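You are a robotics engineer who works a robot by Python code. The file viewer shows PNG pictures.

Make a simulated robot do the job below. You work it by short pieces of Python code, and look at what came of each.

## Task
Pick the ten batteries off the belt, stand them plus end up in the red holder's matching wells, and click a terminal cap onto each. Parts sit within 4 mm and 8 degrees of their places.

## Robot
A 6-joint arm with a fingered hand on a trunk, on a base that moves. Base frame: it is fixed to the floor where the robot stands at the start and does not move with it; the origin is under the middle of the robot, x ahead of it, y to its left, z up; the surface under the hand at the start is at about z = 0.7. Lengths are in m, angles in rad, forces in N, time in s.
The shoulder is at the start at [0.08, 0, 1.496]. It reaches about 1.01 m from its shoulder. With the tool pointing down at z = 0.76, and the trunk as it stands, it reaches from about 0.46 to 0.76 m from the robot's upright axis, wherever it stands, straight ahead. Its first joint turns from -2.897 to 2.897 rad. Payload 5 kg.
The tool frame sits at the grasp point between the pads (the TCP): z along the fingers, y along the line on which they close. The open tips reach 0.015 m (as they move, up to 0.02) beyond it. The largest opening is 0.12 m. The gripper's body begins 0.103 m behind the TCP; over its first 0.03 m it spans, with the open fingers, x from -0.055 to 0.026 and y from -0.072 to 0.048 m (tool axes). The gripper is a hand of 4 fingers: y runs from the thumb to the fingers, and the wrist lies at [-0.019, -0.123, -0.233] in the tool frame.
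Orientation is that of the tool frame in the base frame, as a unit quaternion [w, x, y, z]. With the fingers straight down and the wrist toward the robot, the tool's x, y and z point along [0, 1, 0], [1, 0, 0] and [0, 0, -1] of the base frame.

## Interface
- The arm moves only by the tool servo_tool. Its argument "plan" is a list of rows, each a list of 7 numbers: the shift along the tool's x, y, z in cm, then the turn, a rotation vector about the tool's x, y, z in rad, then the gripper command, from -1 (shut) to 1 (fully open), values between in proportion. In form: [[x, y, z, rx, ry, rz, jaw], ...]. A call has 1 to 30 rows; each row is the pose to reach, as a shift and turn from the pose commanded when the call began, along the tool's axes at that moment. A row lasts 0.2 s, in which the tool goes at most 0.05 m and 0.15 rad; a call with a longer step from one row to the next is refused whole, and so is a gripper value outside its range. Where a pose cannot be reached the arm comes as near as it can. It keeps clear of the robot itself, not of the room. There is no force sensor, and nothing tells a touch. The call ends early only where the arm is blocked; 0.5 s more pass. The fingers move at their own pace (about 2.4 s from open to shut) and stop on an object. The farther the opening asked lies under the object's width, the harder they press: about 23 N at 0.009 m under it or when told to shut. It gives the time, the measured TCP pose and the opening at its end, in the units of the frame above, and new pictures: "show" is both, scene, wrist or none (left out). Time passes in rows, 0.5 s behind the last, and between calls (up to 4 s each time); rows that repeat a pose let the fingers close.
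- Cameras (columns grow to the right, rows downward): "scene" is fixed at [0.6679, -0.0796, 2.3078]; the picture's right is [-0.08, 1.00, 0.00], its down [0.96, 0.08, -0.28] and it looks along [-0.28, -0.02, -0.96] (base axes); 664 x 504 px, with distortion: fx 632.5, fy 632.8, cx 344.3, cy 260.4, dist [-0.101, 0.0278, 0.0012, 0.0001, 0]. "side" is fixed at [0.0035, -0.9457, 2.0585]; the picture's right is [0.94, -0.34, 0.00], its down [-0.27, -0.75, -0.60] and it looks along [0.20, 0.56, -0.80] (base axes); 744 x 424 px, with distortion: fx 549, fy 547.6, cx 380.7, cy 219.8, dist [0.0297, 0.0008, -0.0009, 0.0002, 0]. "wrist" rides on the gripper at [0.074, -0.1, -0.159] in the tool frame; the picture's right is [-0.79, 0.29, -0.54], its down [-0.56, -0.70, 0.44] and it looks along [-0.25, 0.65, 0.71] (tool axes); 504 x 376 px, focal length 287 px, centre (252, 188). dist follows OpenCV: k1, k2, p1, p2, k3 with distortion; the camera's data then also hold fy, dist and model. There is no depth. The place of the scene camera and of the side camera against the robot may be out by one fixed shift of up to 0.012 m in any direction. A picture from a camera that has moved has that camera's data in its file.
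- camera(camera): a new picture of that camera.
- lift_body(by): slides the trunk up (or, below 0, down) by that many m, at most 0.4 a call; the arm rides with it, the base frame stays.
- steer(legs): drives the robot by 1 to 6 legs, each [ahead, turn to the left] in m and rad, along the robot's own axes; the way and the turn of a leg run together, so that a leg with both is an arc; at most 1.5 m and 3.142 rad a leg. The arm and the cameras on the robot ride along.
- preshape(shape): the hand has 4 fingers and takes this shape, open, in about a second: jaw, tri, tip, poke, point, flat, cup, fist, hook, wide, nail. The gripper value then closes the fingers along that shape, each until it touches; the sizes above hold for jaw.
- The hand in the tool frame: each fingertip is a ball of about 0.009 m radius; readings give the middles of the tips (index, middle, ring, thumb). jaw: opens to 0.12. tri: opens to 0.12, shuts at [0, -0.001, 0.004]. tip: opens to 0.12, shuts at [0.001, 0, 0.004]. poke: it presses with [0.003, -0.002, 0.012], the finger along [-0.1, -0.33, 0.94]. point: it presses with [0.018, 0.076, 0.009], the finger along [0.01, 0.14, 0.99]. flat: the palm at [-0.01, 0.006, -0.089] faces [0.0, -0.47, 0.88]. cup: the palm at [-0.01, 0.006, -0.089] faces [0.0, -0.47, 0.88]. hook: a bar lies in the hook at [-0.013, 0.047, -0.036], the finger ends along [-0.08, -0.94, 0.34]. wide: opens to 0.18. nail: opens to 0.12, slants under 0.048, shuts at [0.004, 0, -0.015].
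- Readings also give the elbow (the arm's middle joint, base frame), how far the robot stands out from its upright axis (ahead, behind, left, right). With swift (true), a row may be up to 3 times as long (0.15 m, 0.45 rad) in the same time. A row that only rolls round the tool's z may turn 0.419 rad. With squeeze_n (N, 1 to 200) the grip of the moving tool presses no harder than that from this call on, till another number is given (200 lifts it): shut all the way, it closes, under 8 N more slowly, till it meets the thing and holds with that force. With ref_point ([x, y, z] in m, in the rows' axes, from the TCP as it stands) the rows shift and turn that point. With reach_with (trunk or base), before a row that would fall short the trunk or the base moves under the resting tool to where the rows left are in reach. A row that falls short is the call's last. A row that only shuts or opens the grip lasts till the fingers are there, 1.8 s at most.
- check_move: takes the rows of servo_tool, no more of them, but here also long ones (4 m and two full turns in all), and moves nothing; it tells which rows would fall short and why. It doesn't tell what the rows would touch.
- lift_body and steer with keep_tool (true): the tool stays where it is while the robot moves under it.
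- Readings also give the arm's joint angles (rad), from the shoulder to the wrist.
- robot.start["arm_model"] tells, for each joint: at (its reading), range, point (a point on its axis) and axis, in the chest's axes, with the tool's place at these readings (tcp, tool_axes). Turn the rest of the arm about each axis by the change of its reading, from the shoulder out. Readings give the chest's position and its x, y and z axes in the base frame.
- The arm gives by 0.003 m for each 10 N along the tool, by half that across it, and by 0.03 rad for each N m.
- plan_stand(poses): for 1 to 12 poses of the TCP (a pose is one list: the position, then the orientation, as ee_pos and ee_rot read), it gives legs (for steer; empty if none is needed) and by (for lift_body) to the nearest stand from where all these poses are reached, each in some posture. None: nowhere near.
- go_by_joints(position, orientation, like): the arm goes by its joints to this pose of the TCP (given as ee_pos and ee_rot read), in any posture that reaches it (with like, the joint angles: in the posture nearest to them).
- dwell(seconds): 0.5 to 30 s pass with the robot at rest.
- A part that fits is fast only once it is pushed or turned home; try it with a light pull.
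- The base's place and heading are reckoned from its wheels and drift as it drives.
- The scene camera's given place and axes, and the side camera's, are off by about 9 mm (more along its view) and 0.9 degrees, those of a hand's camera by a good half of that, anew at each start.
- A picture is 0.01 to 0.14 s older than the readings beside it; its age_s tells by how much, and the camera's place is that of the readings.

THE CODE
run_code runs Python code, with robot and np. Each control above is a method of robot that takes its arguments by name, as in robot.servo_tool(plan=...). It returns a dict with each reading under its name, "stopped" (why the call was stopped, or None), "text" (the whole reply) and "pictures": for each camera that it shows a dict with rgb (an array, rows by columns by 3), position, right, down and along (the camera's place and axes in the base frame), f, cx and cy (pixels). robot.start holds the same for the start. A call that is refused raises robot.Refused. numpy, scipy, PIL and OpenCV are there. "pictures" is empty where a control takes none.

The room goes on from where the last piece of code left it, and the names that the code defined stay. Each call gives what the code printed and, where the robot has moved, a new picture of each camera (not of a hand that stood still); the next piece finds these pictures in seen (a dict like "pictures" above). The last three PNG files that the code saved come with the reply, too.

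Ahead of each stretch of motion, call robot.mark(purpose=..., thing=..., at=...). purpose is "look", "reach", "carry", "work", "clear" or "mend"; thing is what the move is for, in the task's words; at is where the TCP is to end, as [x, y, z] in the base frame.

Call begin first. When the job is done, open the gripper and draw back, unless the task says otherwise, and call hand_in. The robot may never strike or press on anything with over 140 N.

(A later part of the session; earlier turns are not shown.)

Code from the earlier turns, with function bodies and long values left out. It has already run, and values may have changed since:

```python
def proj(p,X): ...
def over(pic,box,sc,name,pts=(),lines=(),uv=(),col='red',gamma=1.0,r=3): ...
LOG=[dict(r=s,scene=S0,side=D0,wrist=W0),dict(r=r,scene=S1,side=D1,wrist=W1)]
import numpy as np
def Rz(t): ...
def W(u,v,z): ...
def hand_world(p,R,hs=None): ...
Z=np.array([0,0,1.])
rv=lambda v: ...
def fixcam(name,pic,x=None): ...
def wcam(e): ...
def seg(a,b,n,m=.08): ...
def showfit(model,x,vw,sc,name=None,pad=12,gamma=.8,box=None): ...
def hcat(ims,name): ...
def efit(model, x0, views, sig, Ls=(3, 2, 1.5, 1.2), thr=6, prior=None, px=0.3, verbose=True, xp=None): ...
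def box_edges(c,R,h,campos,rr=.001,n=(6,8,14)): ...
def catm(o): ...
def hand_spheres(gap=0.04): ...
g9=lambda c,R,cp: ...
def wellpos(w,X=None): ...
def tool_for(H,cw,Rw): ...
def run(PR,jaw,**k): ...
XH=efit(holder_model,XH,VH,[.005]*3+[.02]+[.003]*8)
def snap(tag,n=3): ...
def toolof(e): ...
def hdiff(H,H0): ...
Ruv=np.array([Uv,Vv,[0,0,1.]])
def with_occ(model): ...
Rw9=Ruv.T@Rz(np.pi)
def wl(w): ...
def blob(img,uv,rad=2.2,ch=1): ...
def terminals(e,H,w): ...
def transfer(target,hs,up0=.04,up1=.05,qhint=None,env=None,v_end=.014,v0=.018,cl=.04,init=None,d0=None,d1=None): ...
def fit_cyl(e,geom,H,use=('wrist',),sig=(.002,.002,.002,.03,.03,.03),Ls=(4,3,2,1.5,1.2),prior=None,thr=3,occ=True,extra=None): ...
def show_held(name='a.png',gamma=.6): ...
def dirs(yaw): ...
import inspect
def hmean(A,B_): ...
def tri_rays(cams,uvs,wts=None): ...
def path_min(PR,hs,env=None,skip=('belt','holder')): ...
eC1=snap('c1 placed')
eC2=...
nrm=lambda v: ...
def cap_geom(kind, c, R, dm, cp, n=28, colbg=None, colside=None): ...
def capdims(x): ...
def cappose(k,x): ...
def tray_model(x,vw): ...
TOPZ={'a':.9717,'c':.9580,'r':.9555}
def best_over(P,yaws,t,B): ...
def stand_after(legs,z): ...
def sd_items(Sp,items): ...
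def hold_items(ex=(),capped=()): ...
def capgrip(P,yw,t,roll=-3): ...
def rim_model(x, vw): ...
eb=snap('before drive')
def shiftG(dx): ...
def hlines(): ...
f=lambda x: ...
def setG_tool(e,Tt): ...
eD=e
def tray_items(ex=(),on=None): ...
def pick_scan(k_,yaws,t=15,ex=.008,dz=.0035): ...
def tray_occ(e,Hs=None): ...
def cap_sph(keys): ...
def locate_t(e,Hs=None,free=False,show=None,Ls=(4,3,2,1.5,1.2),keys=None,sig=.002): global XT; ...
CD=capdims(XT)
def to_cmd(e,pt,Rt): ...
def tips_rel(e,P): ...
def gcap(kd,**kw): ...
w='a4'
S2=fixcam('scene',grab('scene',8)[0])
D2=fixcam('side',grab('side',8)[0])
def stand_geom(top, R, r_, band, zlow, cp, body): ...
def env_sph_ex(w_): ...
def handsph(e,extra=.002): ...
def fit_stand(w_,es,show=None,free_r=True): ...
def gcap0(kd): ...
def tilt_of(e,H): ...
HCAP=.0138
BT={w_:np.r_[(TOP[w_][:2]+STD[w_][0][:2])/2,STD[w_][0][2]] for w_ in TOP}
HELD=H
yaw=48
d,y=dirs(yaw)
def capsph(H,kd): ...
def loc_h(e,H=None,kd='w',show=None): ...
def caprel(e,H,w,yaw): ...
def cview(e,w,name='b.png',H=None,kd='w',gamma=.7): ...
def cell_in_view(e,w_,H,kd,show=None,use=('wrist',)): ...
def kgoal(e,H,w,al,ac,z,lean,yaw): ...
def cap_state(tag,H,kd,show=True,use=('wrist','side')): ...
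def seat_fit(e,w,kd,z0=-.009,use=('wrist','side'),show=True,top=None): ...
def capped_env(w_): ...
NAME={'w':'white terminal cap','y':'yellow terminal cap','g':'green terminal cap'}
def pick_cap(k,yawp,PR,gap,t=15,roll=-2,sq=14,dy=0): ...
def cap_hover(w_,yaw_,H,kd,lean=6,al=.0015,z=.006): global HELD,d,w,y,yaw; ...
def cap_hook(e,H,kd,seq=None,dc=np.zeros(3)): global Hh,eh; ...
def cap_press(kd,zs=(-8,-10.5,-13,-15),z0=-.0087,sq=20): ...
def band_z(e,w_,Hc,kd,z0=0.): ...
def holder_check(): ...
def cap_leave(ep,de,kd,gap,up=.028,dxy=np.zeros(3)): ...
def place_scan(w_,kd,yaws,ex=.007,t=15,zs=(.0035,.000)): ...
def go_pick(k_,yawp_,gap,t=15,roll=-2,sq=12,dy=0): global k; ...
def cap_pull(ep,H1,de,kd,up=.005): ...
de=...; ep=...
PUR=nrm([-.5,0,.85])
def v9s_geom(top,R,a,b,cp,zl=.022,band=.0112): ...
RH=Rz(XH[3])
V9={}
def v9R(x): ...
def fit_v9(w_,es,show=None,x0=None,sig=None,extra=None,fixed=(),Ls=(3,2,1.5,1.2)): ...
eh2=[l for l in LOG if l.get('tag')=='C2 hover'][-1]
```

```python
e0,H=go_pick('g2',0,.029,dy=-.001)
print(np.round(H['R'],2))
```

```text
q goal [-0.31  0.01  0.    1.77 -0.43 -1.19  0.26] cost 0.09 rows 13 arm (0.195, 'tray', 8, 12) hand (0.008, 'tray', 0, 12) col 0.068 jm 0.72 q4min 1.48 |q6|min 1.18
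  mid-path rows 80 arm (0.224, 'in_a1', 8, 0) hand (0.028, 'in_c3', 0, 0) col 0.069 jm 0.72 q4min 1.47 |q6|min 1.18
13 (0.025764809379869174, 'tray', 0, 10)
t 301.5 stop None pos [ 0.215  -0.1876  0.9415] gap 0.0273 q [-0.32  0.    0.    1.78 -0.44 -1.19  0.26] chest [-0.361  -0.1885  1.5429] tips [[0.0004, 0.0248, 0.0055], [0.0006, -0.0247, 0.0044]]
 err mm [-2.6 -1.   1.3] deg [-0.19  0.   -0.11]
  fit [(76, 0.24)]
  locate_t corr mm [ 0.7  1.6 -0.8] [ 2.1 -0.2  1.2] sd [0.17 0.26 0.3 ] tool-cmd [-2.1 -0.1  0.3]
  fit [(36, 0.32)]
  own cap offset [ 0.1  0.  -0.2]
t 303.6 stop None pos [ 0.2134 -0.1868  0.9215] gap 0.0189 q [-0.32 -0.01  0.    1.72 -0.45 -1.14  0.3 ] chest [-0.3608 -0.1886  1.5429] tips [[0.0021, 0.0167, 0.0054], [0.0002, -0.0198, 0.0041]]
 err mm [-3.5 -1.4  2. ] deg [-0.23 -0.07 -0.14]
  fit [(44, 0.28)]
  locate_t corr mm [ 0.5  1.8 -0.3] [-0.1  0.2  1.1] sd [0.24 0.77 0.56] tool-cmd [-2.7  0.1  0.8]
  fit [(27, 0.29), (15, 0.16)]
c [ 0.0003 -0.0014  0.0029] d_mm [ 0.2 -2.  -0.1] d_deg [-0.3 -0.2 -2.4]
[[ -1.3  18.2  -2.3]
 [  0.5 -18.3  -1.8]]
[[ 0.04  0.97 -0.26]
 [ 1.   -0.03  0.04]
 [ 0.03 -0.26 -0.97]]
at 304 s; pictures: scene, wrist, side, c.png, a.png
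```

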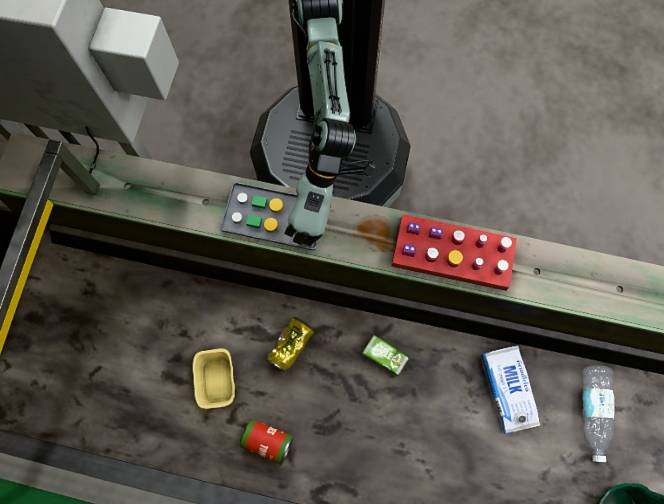

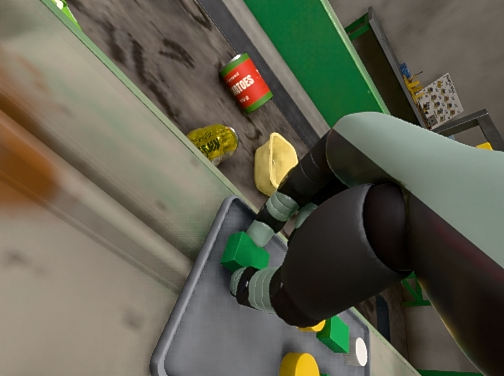

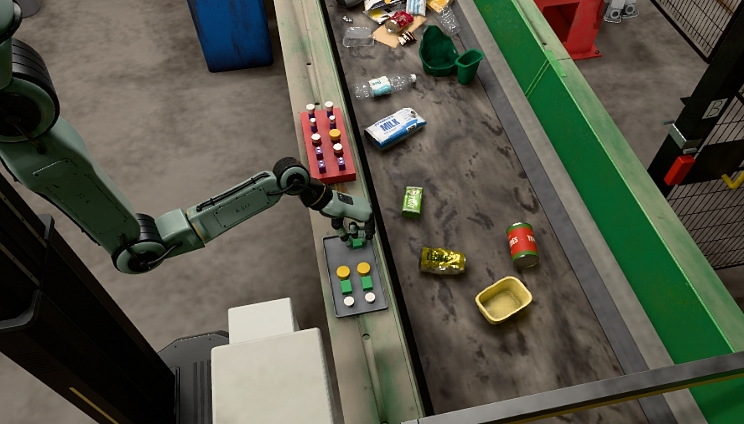

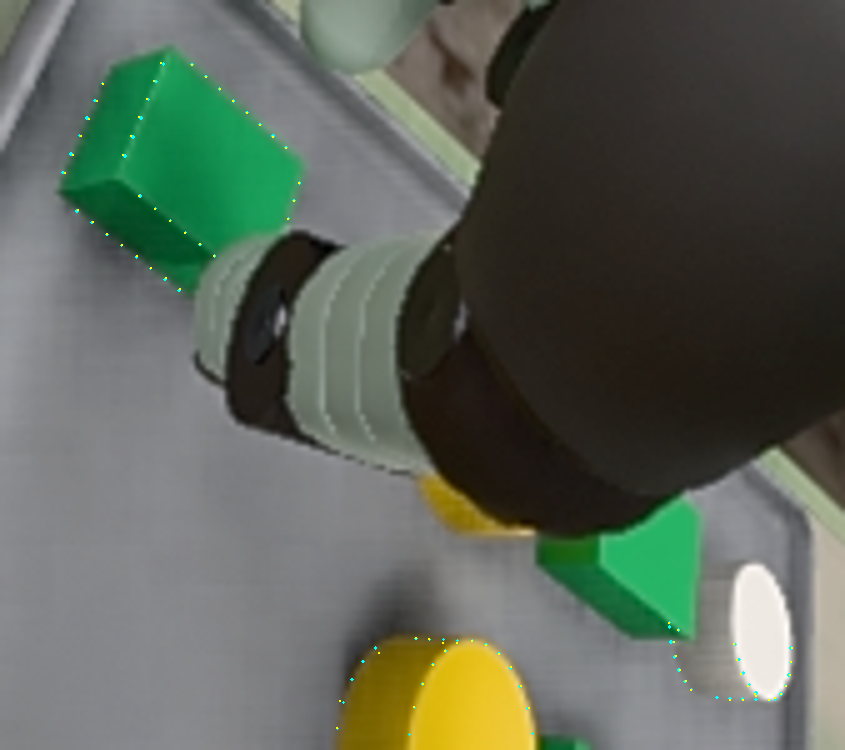

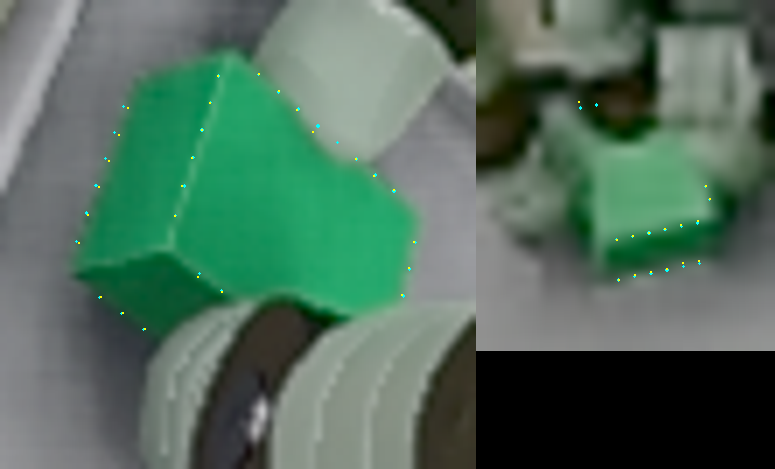

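```python
def ggreen(c,R,cp):
    a,b,h=CD['g']; cl=R.T@(cp-c); L=[]
    def ad(p0,p1,n,vis,m=.1): Pp,T=seg(np.array(p0,float),np.array(p1,float),n,m); L.append((Pp,T,np.full(n,bool(vis))))
    vx={s_:s_*cl[0]>a for s_ in (-1,1)}; vy={s_:s_*cl[1]>b for s_ in (-1,1)}; wx={s_:s_*cl[0]>a+.2*cl[2] for s_ in (-1,1)}; wy={s_:s_*cl[1]>b+.2*cl[2] for s_ in (-1,1)}
    for s_ in (-1,1):
        ad([s_*a,-b,0],[s_*a,b,0],14,wx[s_] or not vx[s_]); ad([-a,s_*b,0],[a,s_*b,0],10,wy[s_] or not vy[s_])
        ad([s_*a,-b,-h],[s_*a,b,-h],14,vx[s_]); ad([-a,s_*b,-h],[a,s_*b,-h],10,vy[s_])
        for t_ in (-1,1): ad([s_*a,t_*b,0],[s_*a,t_*b,-h],6,(vx[s_]!=vy[t_]) or (wx[s_] and wy[t_]),.2)
    Pp,T,V=catm(L); return Pp@R.T+c,T@R.T,V
_g0=gcap0
def gcap0(kd): return ggreen if kd=='g' else (lambda c,R,cp:cap_geom(kd,c,R,CD[kd],cp,n=36)[:3])
H0=fit_cyl(e0,ggreen,H,use=('wrist','side'),Ls=(2,1.5,1.2),sig=(.001,.001,.0004,.01,.01,.05)); print(hdiff(H0,H))
def gpose(H,w_,al,ac,z,ld,ly):
    d,y=dirs(0); ax=nrm(Z+d*np.tan(np.radians(ld))+y*np.tan(np.radians(ly))); k_=np.cross(Z,ax); Rw=rv(k_/max(1e-9,np.linalg.norm(k_))*np.arcsin(np.linalg.norm(k_)))@RH@Rz(V9[w_])
    return tool_for(H,BT[w_]+1e-3*(d*al+y*ac+Z*z)+ax*HCAP,Rw)
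def gyaw(e,H): x=RH.T@toolof(e)[1]@H['R'][:,0]; return np.degrees(np.arctan2(x[1],x[0]))
def g_hover(w_,H):
    global w,yaw,d,y,HELD
    w,yaw=w_,0; d,y=dirs(0); HELD=H
    pt,Rt=gpose(H,w,1.3,-1.3,7,4,-5); robot.mark(purpose='carry',thing=NAME['g'],at=list(map(float,pt-Z*.0157)))
    hs=np.r_[hand_spheres(.022),capsph(H,'y')]
    PR=transfer((pt-OFFK2,Rt),hs,up0=.03,up1=.03,v0=.014); pm=path_min(PR[3:-3],hs); print(len(PR),pm); assert pm[0]>.003
    run(PR,-1); e=snap('over '+w); loc_h(e,H,'y',show='c.png')
    H1=fit_cyl(e,ggreen,H,use=('wrist','side'),Ls=(2.5,2,1.5,1.2),sig=(.001,.001,.0008,.03,.03,.04)); print(hdiff(H1,H)); print(caprel(e,H1,w,yaw),'yaw %.1f'%gyaw(e,H1),'|',caprel(e,H,w,yaw),'yaw %.1f'%gyaw(e,H)); show_held('a.png'); cview(e,w)
    return e,H1
OFFK2=W(-.0012,0,.0006)
e,H=g_hover('r3',H0)
```

```text
fit [(58, 0.39), (38, 0.18)]
c [ 0.0002 -0.0016  0.0027] d_mm [-0.1 -0.2 -0.2] d_deg [-0.2  0.1 -0.5]
  q goal [-0.95  0.3   0.    1.48 -0.73 -1.46  0.9 ] cost 0.08 rows 15 arm (0.178, 'tray', 8, 0) hand (-0.021, 'tray', 54, 0) col 0.067 jm 0.48 q4min 1.48 |q6|min 1.15
  mid-path rows 80 arm (0.204, 'tray', 8, 0) hand (0.005, 'tray', 54, 0) col 0.068 jm 0.47 q4min 1.55 |q6|min 1.22
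15 (0.018901839465949217, 'tray', 54, 0)
t 306.9 stop None pos [0.2001 0.1108 0.9773] gap 0.0173 q [-0.95  0.29  0.    1.48 -0.73 -1.46  0.91] chest [-0.3607 -0.1884  1.5429] tips [[0.0021, 0.0167, 0.0054], [0.0, -0.0193, 0.0036]]
 err mm [-1.5 -1.  -0. ] deg [-0.04 -0.16  0.08]
  locate n 159 corr mm [0.5 1.1 0.4] [ 0.2 -0.4  0.3] sd [0.07 0.23 0.16] tool-cmd [-0.6  0.7  0.4]
  fit [(60, 0.23), (47, 0.23)]
c [-0.0002 -0.0004  0.0031] d_mm [-0.4  1.3  0.4] d_deg [0.  1.3 0.4]
rim along,across,z mm [0.8 0.6 6.7] lean [ 5.2 -5.3] yaw -0.1 | rim along,across,z mm [ 0.6 -0.7  6.8] lean [ 3.9 -5.1] yaw 0.3
at 307 s; pictures: scene, wrist, side, c.png, a.png, b.png
```

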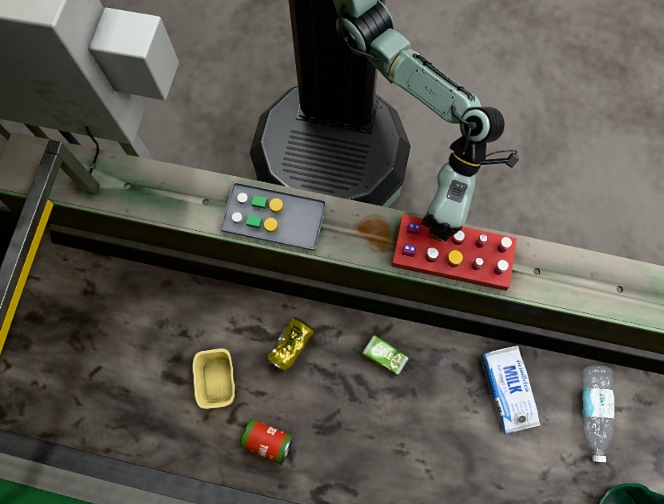

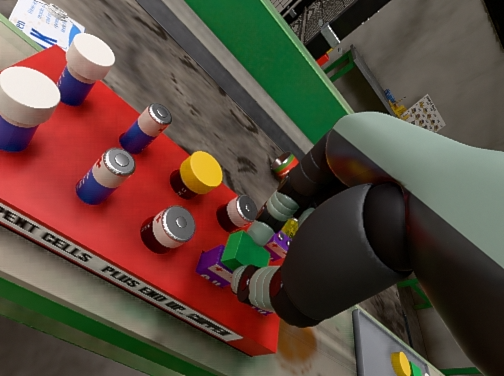

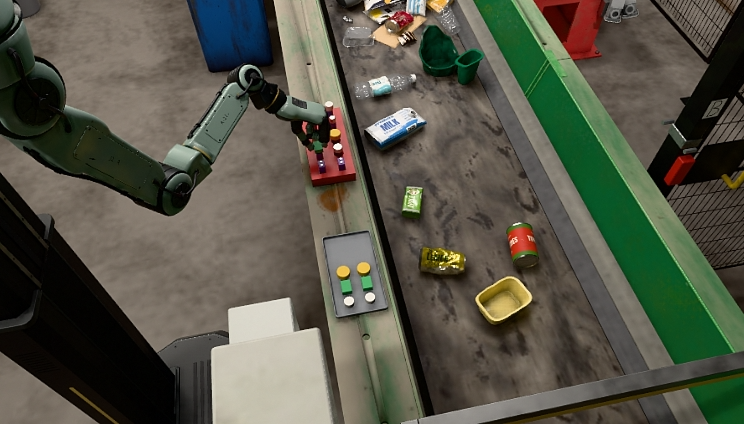

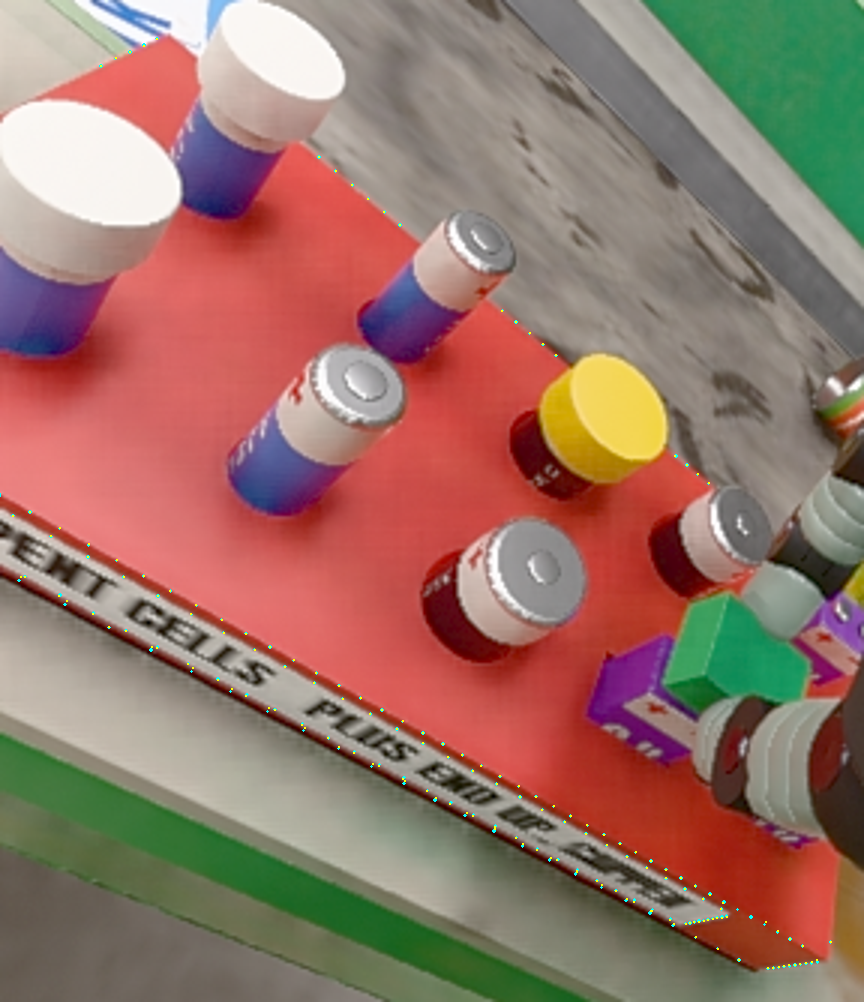

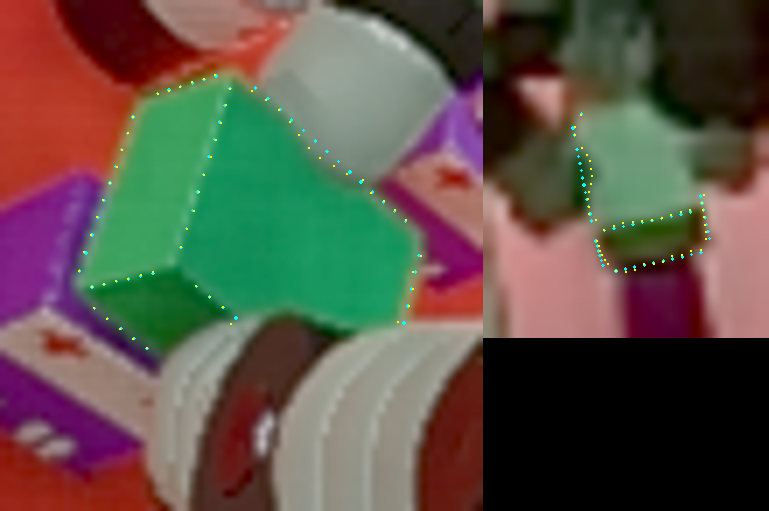

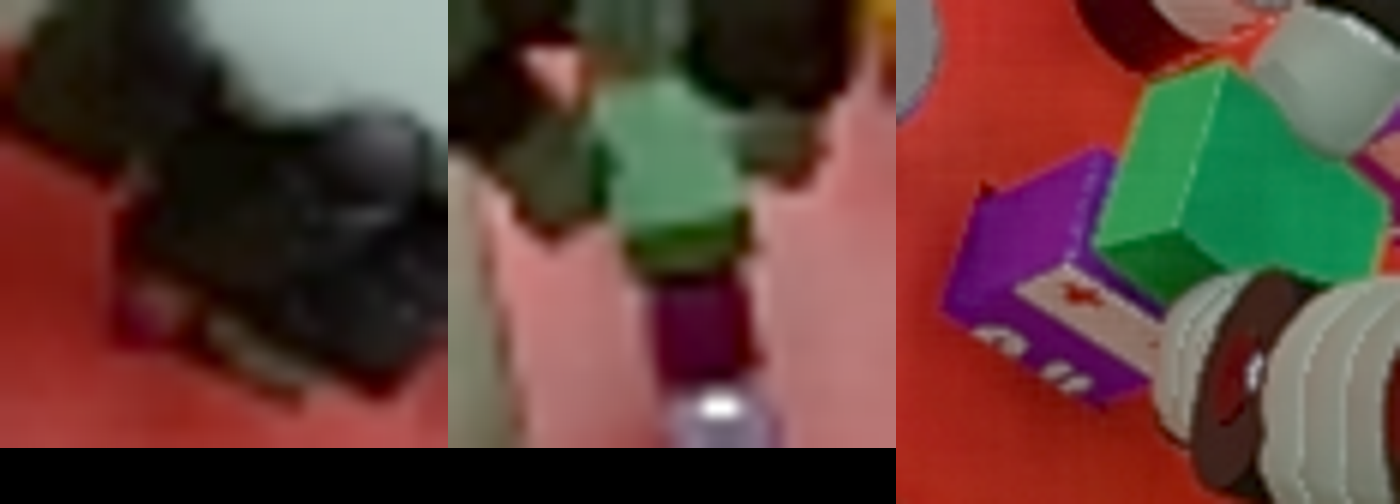

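```python
def boxlines(top,R,a,b,h):
    K=np.array([[-a,-b,0],[a,-b,0],[a,b,0],[-a,b,0],[-a,-b,0]]); L=[K,K-Z*h]+[np.array([k_,k_-Z*h]) for k_ in K[:4]]; return [l@R.T+top for l in L]
def gview(e,H,name='b.png'):
    p_,R_=toolof(e); ims=[]
    for c,hw,sc in (('side',12,24),('wrist',40,7.2)):
        cam=wcam(e) if c=='wrist' else fixcam(c,e[c]); u=proj(cam,BT[w])[0].astype(int)
        ims.append(over(cam,(u[0]-hw,u[1]-hw,u[0]+hw,u[1]+hw),sc,None,gamma=.7,lines=boxlines(p_+R_@H['c'],R_@H['R'],*CD['g'])+boxlines(BT[w],RH@Rz(V9[w]),.0085,.013,.0242)))
    hcat(ims,name)
gview(e,H)
Hw=fit_cyl(e,ggreen,H0,use=('wrist',),Ls=(2.5,2,1.5,1.2),sig=(.001,.001,.0003,.02,.02,.04)); print(hdiff(Hw,H0),caprel(e,Hw,w,yaw))
Hw0=fit_cyl(e0,ggreen,H0,use=('wrist',),Ls=(2.5,2,1.5,1.2),sig=(.001,.001,.0003,.02,.02,.04)); print(hdiff(Hw0,H0))
def capocc(e,H): return hand_world(*toolof(e),np.array([np.r_[H['c']+H['R']@[x_,y_,-.007],.0105] for x_ in (-.004,.004) for y_ in (-.009,0,.009)]))
x=fit_v9(w,(e,),'a.png',x0=np.r_[BT[w],0,0,V9[w],.0083,.0129,.0116],sig=[.001,.001,.0003,.01,.01,.01,0,0,.0003],extra=capocc(e,H),fixed=(fixcam('side',e['side']),)); print(np.round(1000*np.array([d,y,Z])@(x[:3]-BT[w]),1))
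hcat([over(wcam(x_),(210,222,280,285),10,None,gamma=.7) for x_ in (e0,e)],'c.png')
```

```text
fit [(60, 0.23)]
c [-0.0001 -0.0006  0.0029] d_mm [-0.3  1.   0.2] d_deg [0.2 1.7 0.6] rim along,across,z mm [0.5 0.3 6.9] lean [ 5.6 -5.1]
  fit [(58, 0.4)]
c [-0.     -0.0013  0.0031] d_mm [-0.2  0.3  0.4] d_deg [-0.2  0.3 -0.1]
  fit [(28, 0.09), (4, 0.71)]
r3 top [-1.5  0.5 24.2] lean [-0.   0.6] yaw 0.5 [ 8.3  12.9  11.28] sd [0.22 0.22 0.27]
[-0.6 -0.5 -0. ]
at 307 s; pictures: b.png, a.png, c.png
```

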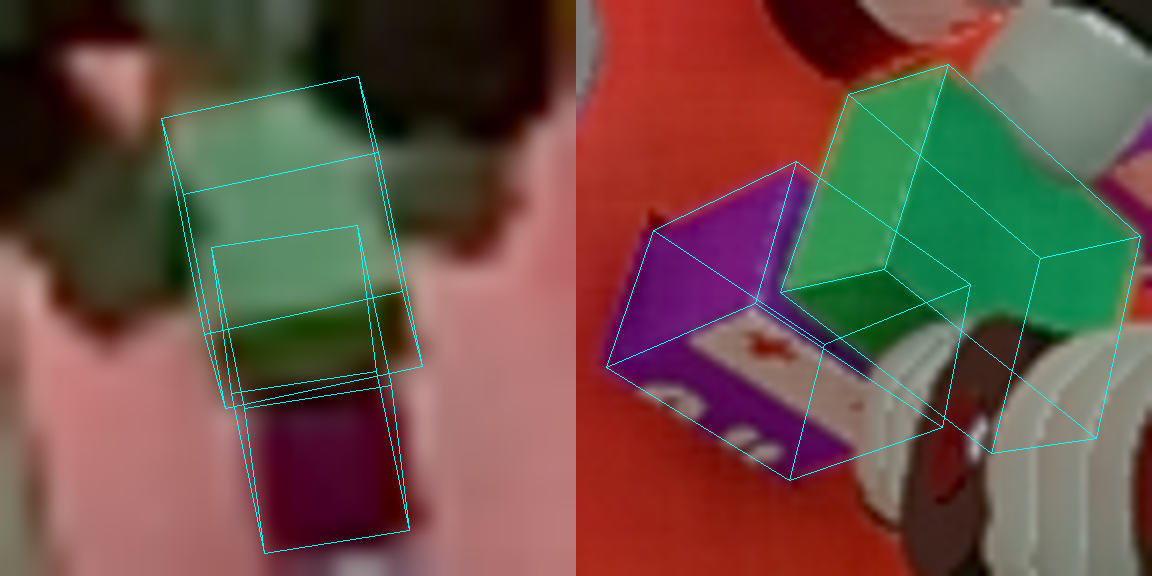

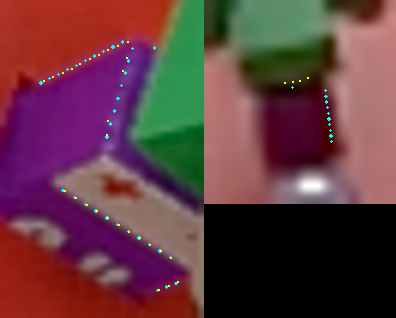

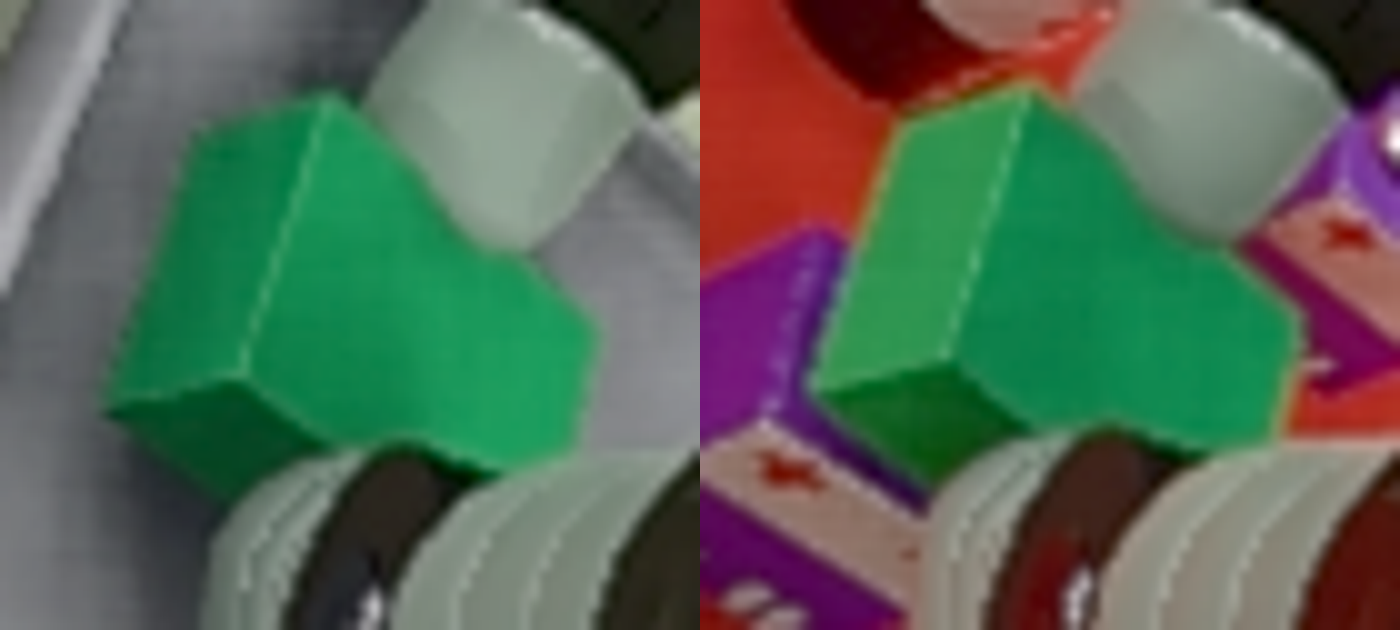

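```python
SEQG=[(1.2,-1.2,4,4,-5),(1.2,-1.2,1.8,4,-5),(1.2,-1.2,0,4,-5),(0,0,-.4,4,-5),(-.7,.7,-1.4,3.5,-4.2),(-.4,.4,-3.3,2,-2.5),(0,0,-5.5,.6,-.8)]
_kgoal=kgoal
def kgoal(e,H,w,al,ac,z,lean,*rest):
    if w[0]!='r': return _kgoal(e,H,w,al,ac,z,lean,*rest)
    return to_cmd(e,*gpose(H,w,al,ac,z,lean,rest[0] if len(rest)==2 else 0))
H=hmean(H,Hw)
e,H1,z=cap_hook(e,H,'g',seq=SEQG,dc=-d*.0003-y*.0002); print(z,gyaw(e,H1)); gview(e,H1)
```

```text
t 308.7 stop None pos [0.2013 0.114  0.9642] gap 0.0173 q [-0.95  0.36  0.    1.36 -0.71 -1.51  0.86] chest [-0.3604 -0.1882  1.5429] tips [[0.0021, 0.0167, 0.0054], [0.0, -0.0193, 0.0036]]
 err mm [-1.3 -0.1 -0.9] deg [-0.02  0.05 -0.15]
  locate n 163 corr mm [ 0.5 -0.   0.7] [ 0.4 -2.  -1.5] sd [0.06 0.19 0.16] tool-cmd [-0.6  0.1 -0. ]
  fit [(59, 0.18), (48, 0.34)]
c [-0.0001 -0.0005  0.0031] d_mm [ 0.  -0.1  0.1] d_deg [0.5 0.4 0.1]
rim along,across,z mm [ 0.5 -0.1 -6.1] lean [ 1.  -0.3] | rim along,across,z mm [ 0.6  0.1 -6. ] lean [ 0.7 -0.8]
-0.006103077081935582 -0.09846352135006745
at 309 s; pictures: scene, wrist, side, a.png, b.png
```

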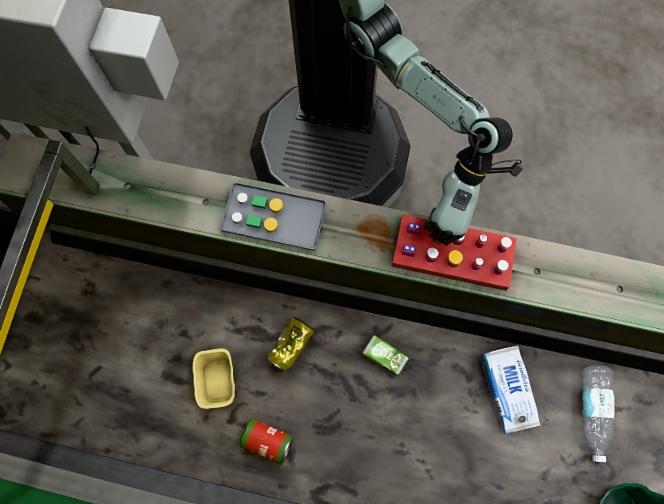

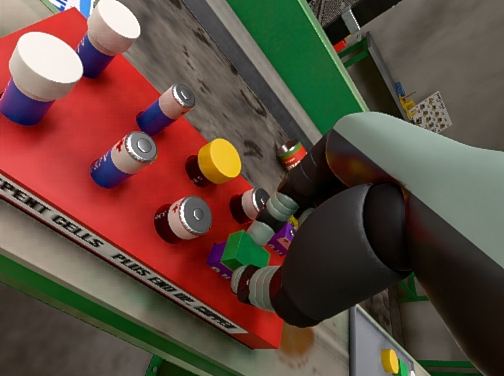

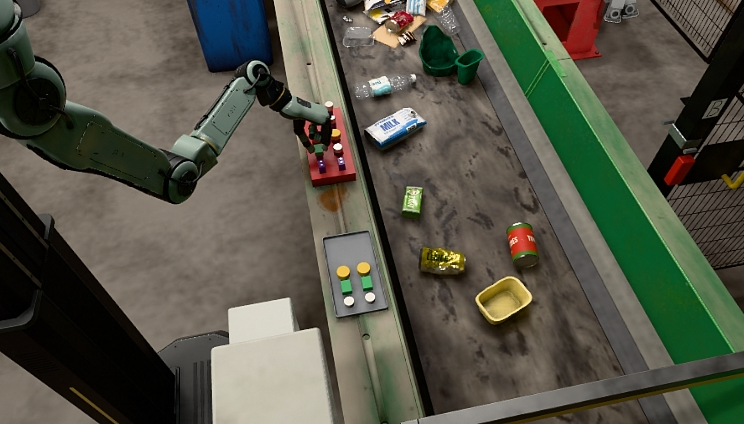

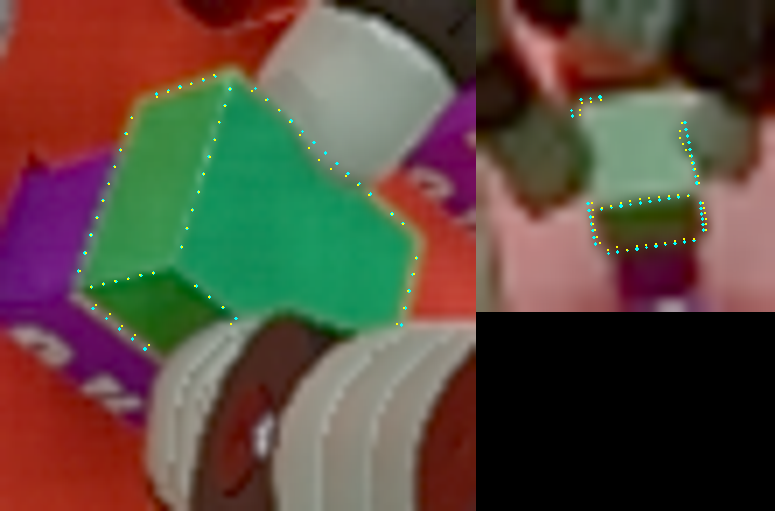

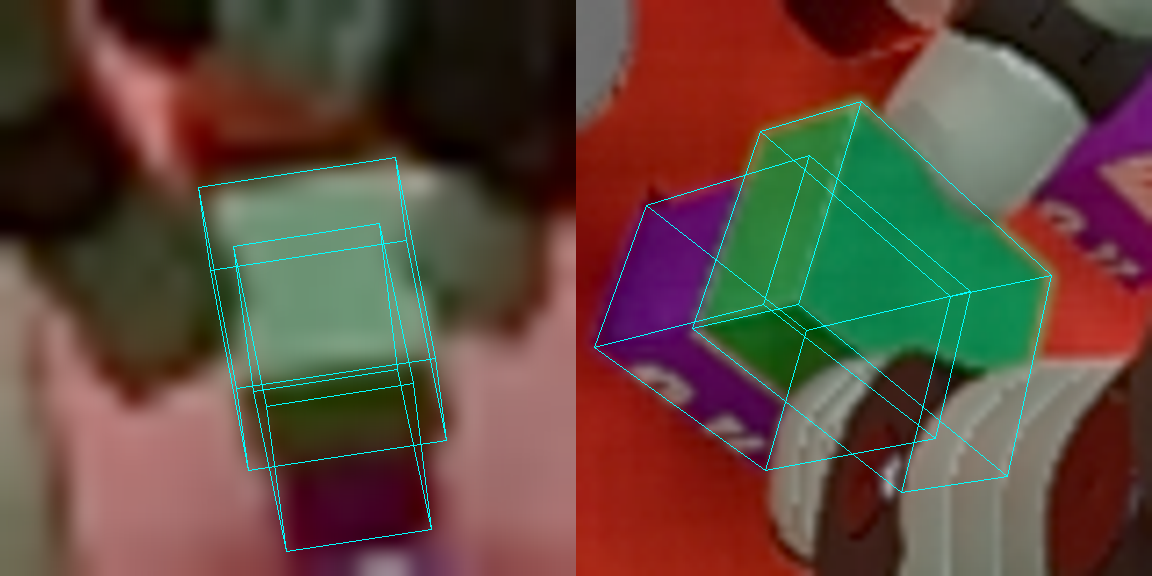

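```python
ep,H1,de=cap_press('g',zs=(-8,-10.2,-12,-13.3),sq=14,z0=-.0083)
e,H2=cap_pull(ep,H1,de,'g',up=.006)
```

```text
t 309.6 stop None pos [0.2018 0.1128 0.9615] gap 0.0183 q [-0.94  0.37  0.    1.33 -0.71 -1.51  0.86] chest [-0.3626 -0.1875  1.5425] tips [[0.0021, 0.0167, 0.0054], [0.0, -0.0193, 0.0036]]
 err mm [-1.  -1.4  4.3] deg [-0.05 -0.2  -0.16]
  locate n 161 corr mm [0.9 1.7 0.6] [ 0.7 -0.4 -1.1] sd [0.06 0.19 0.16] tool-cmd [-0.5  0.3  4.5]
  fit [(51, 0.27), (47, 0.16)]
  seat: rim along,across,z mm [ 0.3  0.4 -8.1] lean [-1.3 -0.4] in hand [-0.     -0.0003  0.0018]
  deflection mm 4.0
t 310.6 stop None pos [0.2013 0.1129 0.9659] gap 0.0183 q [-0.94  0.37  0.    1.35 -0.71 -1.52  0.84] chest [-0.3611 -0.1885  1.543 ] tips [[0.0021, 0.0167, 0.0054], [0.0011, -0.0203, 0.0042]]
 err mm [-1.5 -1.3 -1.4] deg [-0.2  -0.03 -0.19]
  locate n 165 corr mm [0.3 0.8 0.5] [ 0.7 -0.4 -0.2] sd [0.06 0.19 0.15] tool-cmd [-0.6  0.2  0.1]
  fit [(60, 0.27), (56, 0.28)]
  pull c [ 0.0006 -0.0007  0.0032] d_mm [ 0.6 -0.5  1.4] d_deg [-0.1  0.8  1.9] rim along,across,z mm [ 0.1  0.1 -4. ] lean [-0.6 -0.9]
at 311 s; pictures: scene, wrist, side, a.png, b.png
```

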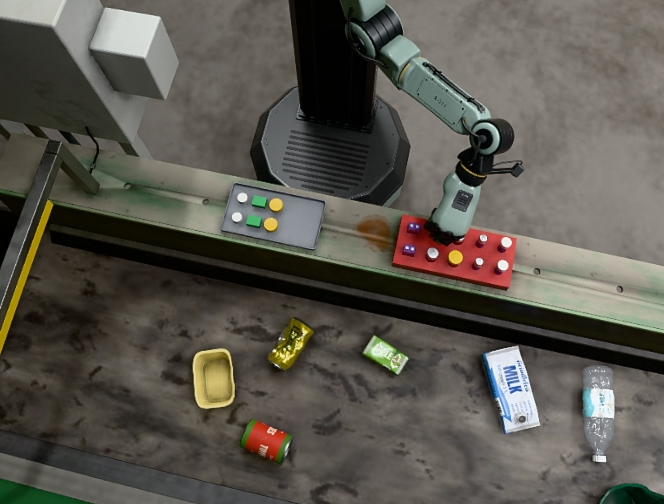

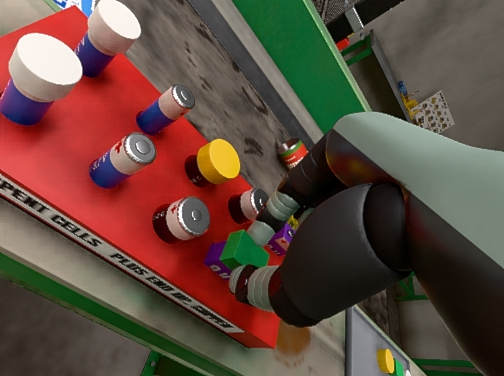

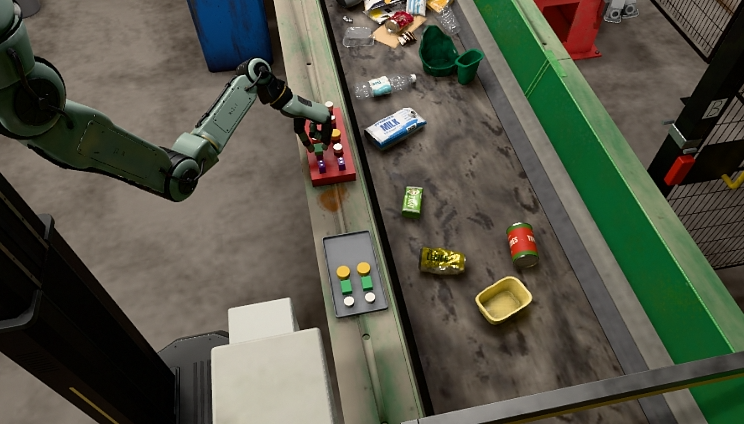

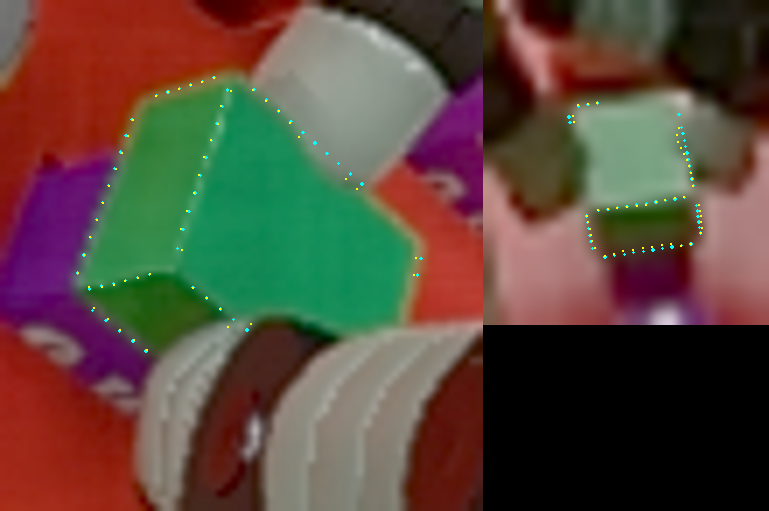

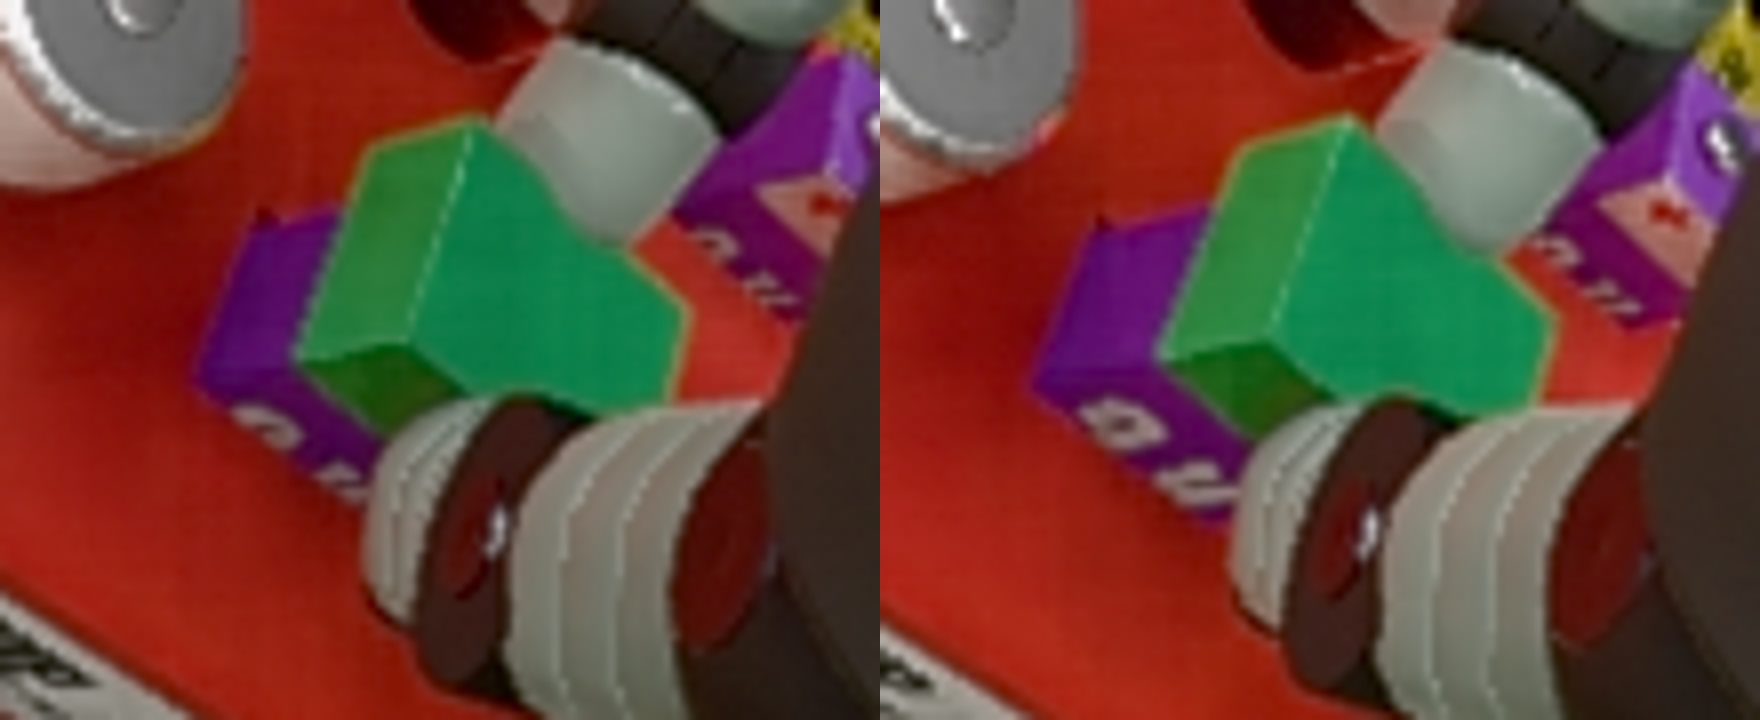

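```python
eK=cap_leave(ep,de+.001,'g',.027,up=.033,dxy=-y*.001)
pick_scan('g1',(0,),ex=.007,dz=.0017); pick_scan('g0',(0,),ex=.007,dz=.0017)
e0,H=go_pick('g1',0,.028,dy=-.0005)
```

```text
t 313.1 stop None pos [0.2003 0.1137 0.997 ] gap 0.0259 q [-0.95  0.38  0.    1.43 -0.71 -1.59  0.79] chest [-0.3613 -0.1885  1.543 ] tips [[0.0009, 0.023, 0.0047], [-0.0003, -0.024, 0.004]]
 err mm [-1.5 -0.7  1.7] deg [-0.13 -0.12 -0.18]
g1 0:1.8/0.9rimu
g0 0:1.0/1.0g1
  q goal [ 0.01 -0.04  0.    1.82 -0.22 -1.09 -0.07] cost 0.14 rows 15 arm (0.176, 'cbox', 6, 14) hand (0.008, 'tray', 0, 14) col 0.062 jm 0.40 q4min 1.46 |q6|min 1.09
  mid-path rows 80 arm (0.175, 'cbox', 6, 79) hand (0.028, 'in_r3', 0, 0) col 0.064 jm 0.39 q4min 1.44 |q6|min 1.18
15 (0.024917922389563963, 'in_r3', 0, 0)
t 316.6 stop None pos [ 0.1971 -0.3092  0.9415] gap 0.0259 q [ 0.01 -0.05  0.    1.83 -0.22 -1.09 -0.07] chest [-0.3614 -0.1889  1.543 ] tips [[0.0009, 0.023, 0.0047], [-0.0003, -0.024, 0.004]]
 err mm [-3.9 -0.9  1.3] deg [-0.1  -0.07 -0.01]
  fit [(190, 0.31)]
  locate_t corr mm [ 1.6  2.7 -0.5] [ 0.8  0.5 -1. ] sd [0.06 0.09 0.12] tool-cmd [-2.4  1.   0.2]
  fit [(67, 0.29)]
  own cap offset [ 0.  -0.2 -0.2]
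t 318.9 stop None pos [ 0.1963 -0.3095  0.9203] gap 0.0187 q [ 0.02 -0.05  0.    1.77 -0.23 -1.03 -0.06] chest [-0.3614 -0.1888  1.543 ] tips [[0.0019, 0.0161, 0.0047], [-0.0004, -0.0201, 0.0032]]
 err mm [-4.6 -1.2  0.8] deg [-0.19 -0.1  -0.07]
  fit [(151, 0.37)]
  locate_t corr mm [ 1.1  2.2 -0. ] [ 1.4  0.4 -1.5] sd [0.06 0.1  0.12] tool-cmd [-3.   0.2  0.4]
  fit [(59, 0.29), (33, 0.24)]
c [ 0.0009 -0.0016  0.0022] d_mm [-0.1 -1.9 -0.1] d_deg [-0.1 -0.9 -2.5]
[[ -0.5  17.8  -2.1]
 [  1.6 -18.4  -1.2]]
at 319 s; pictures: scene, wrist, side, b.png, c.png, a.png
```

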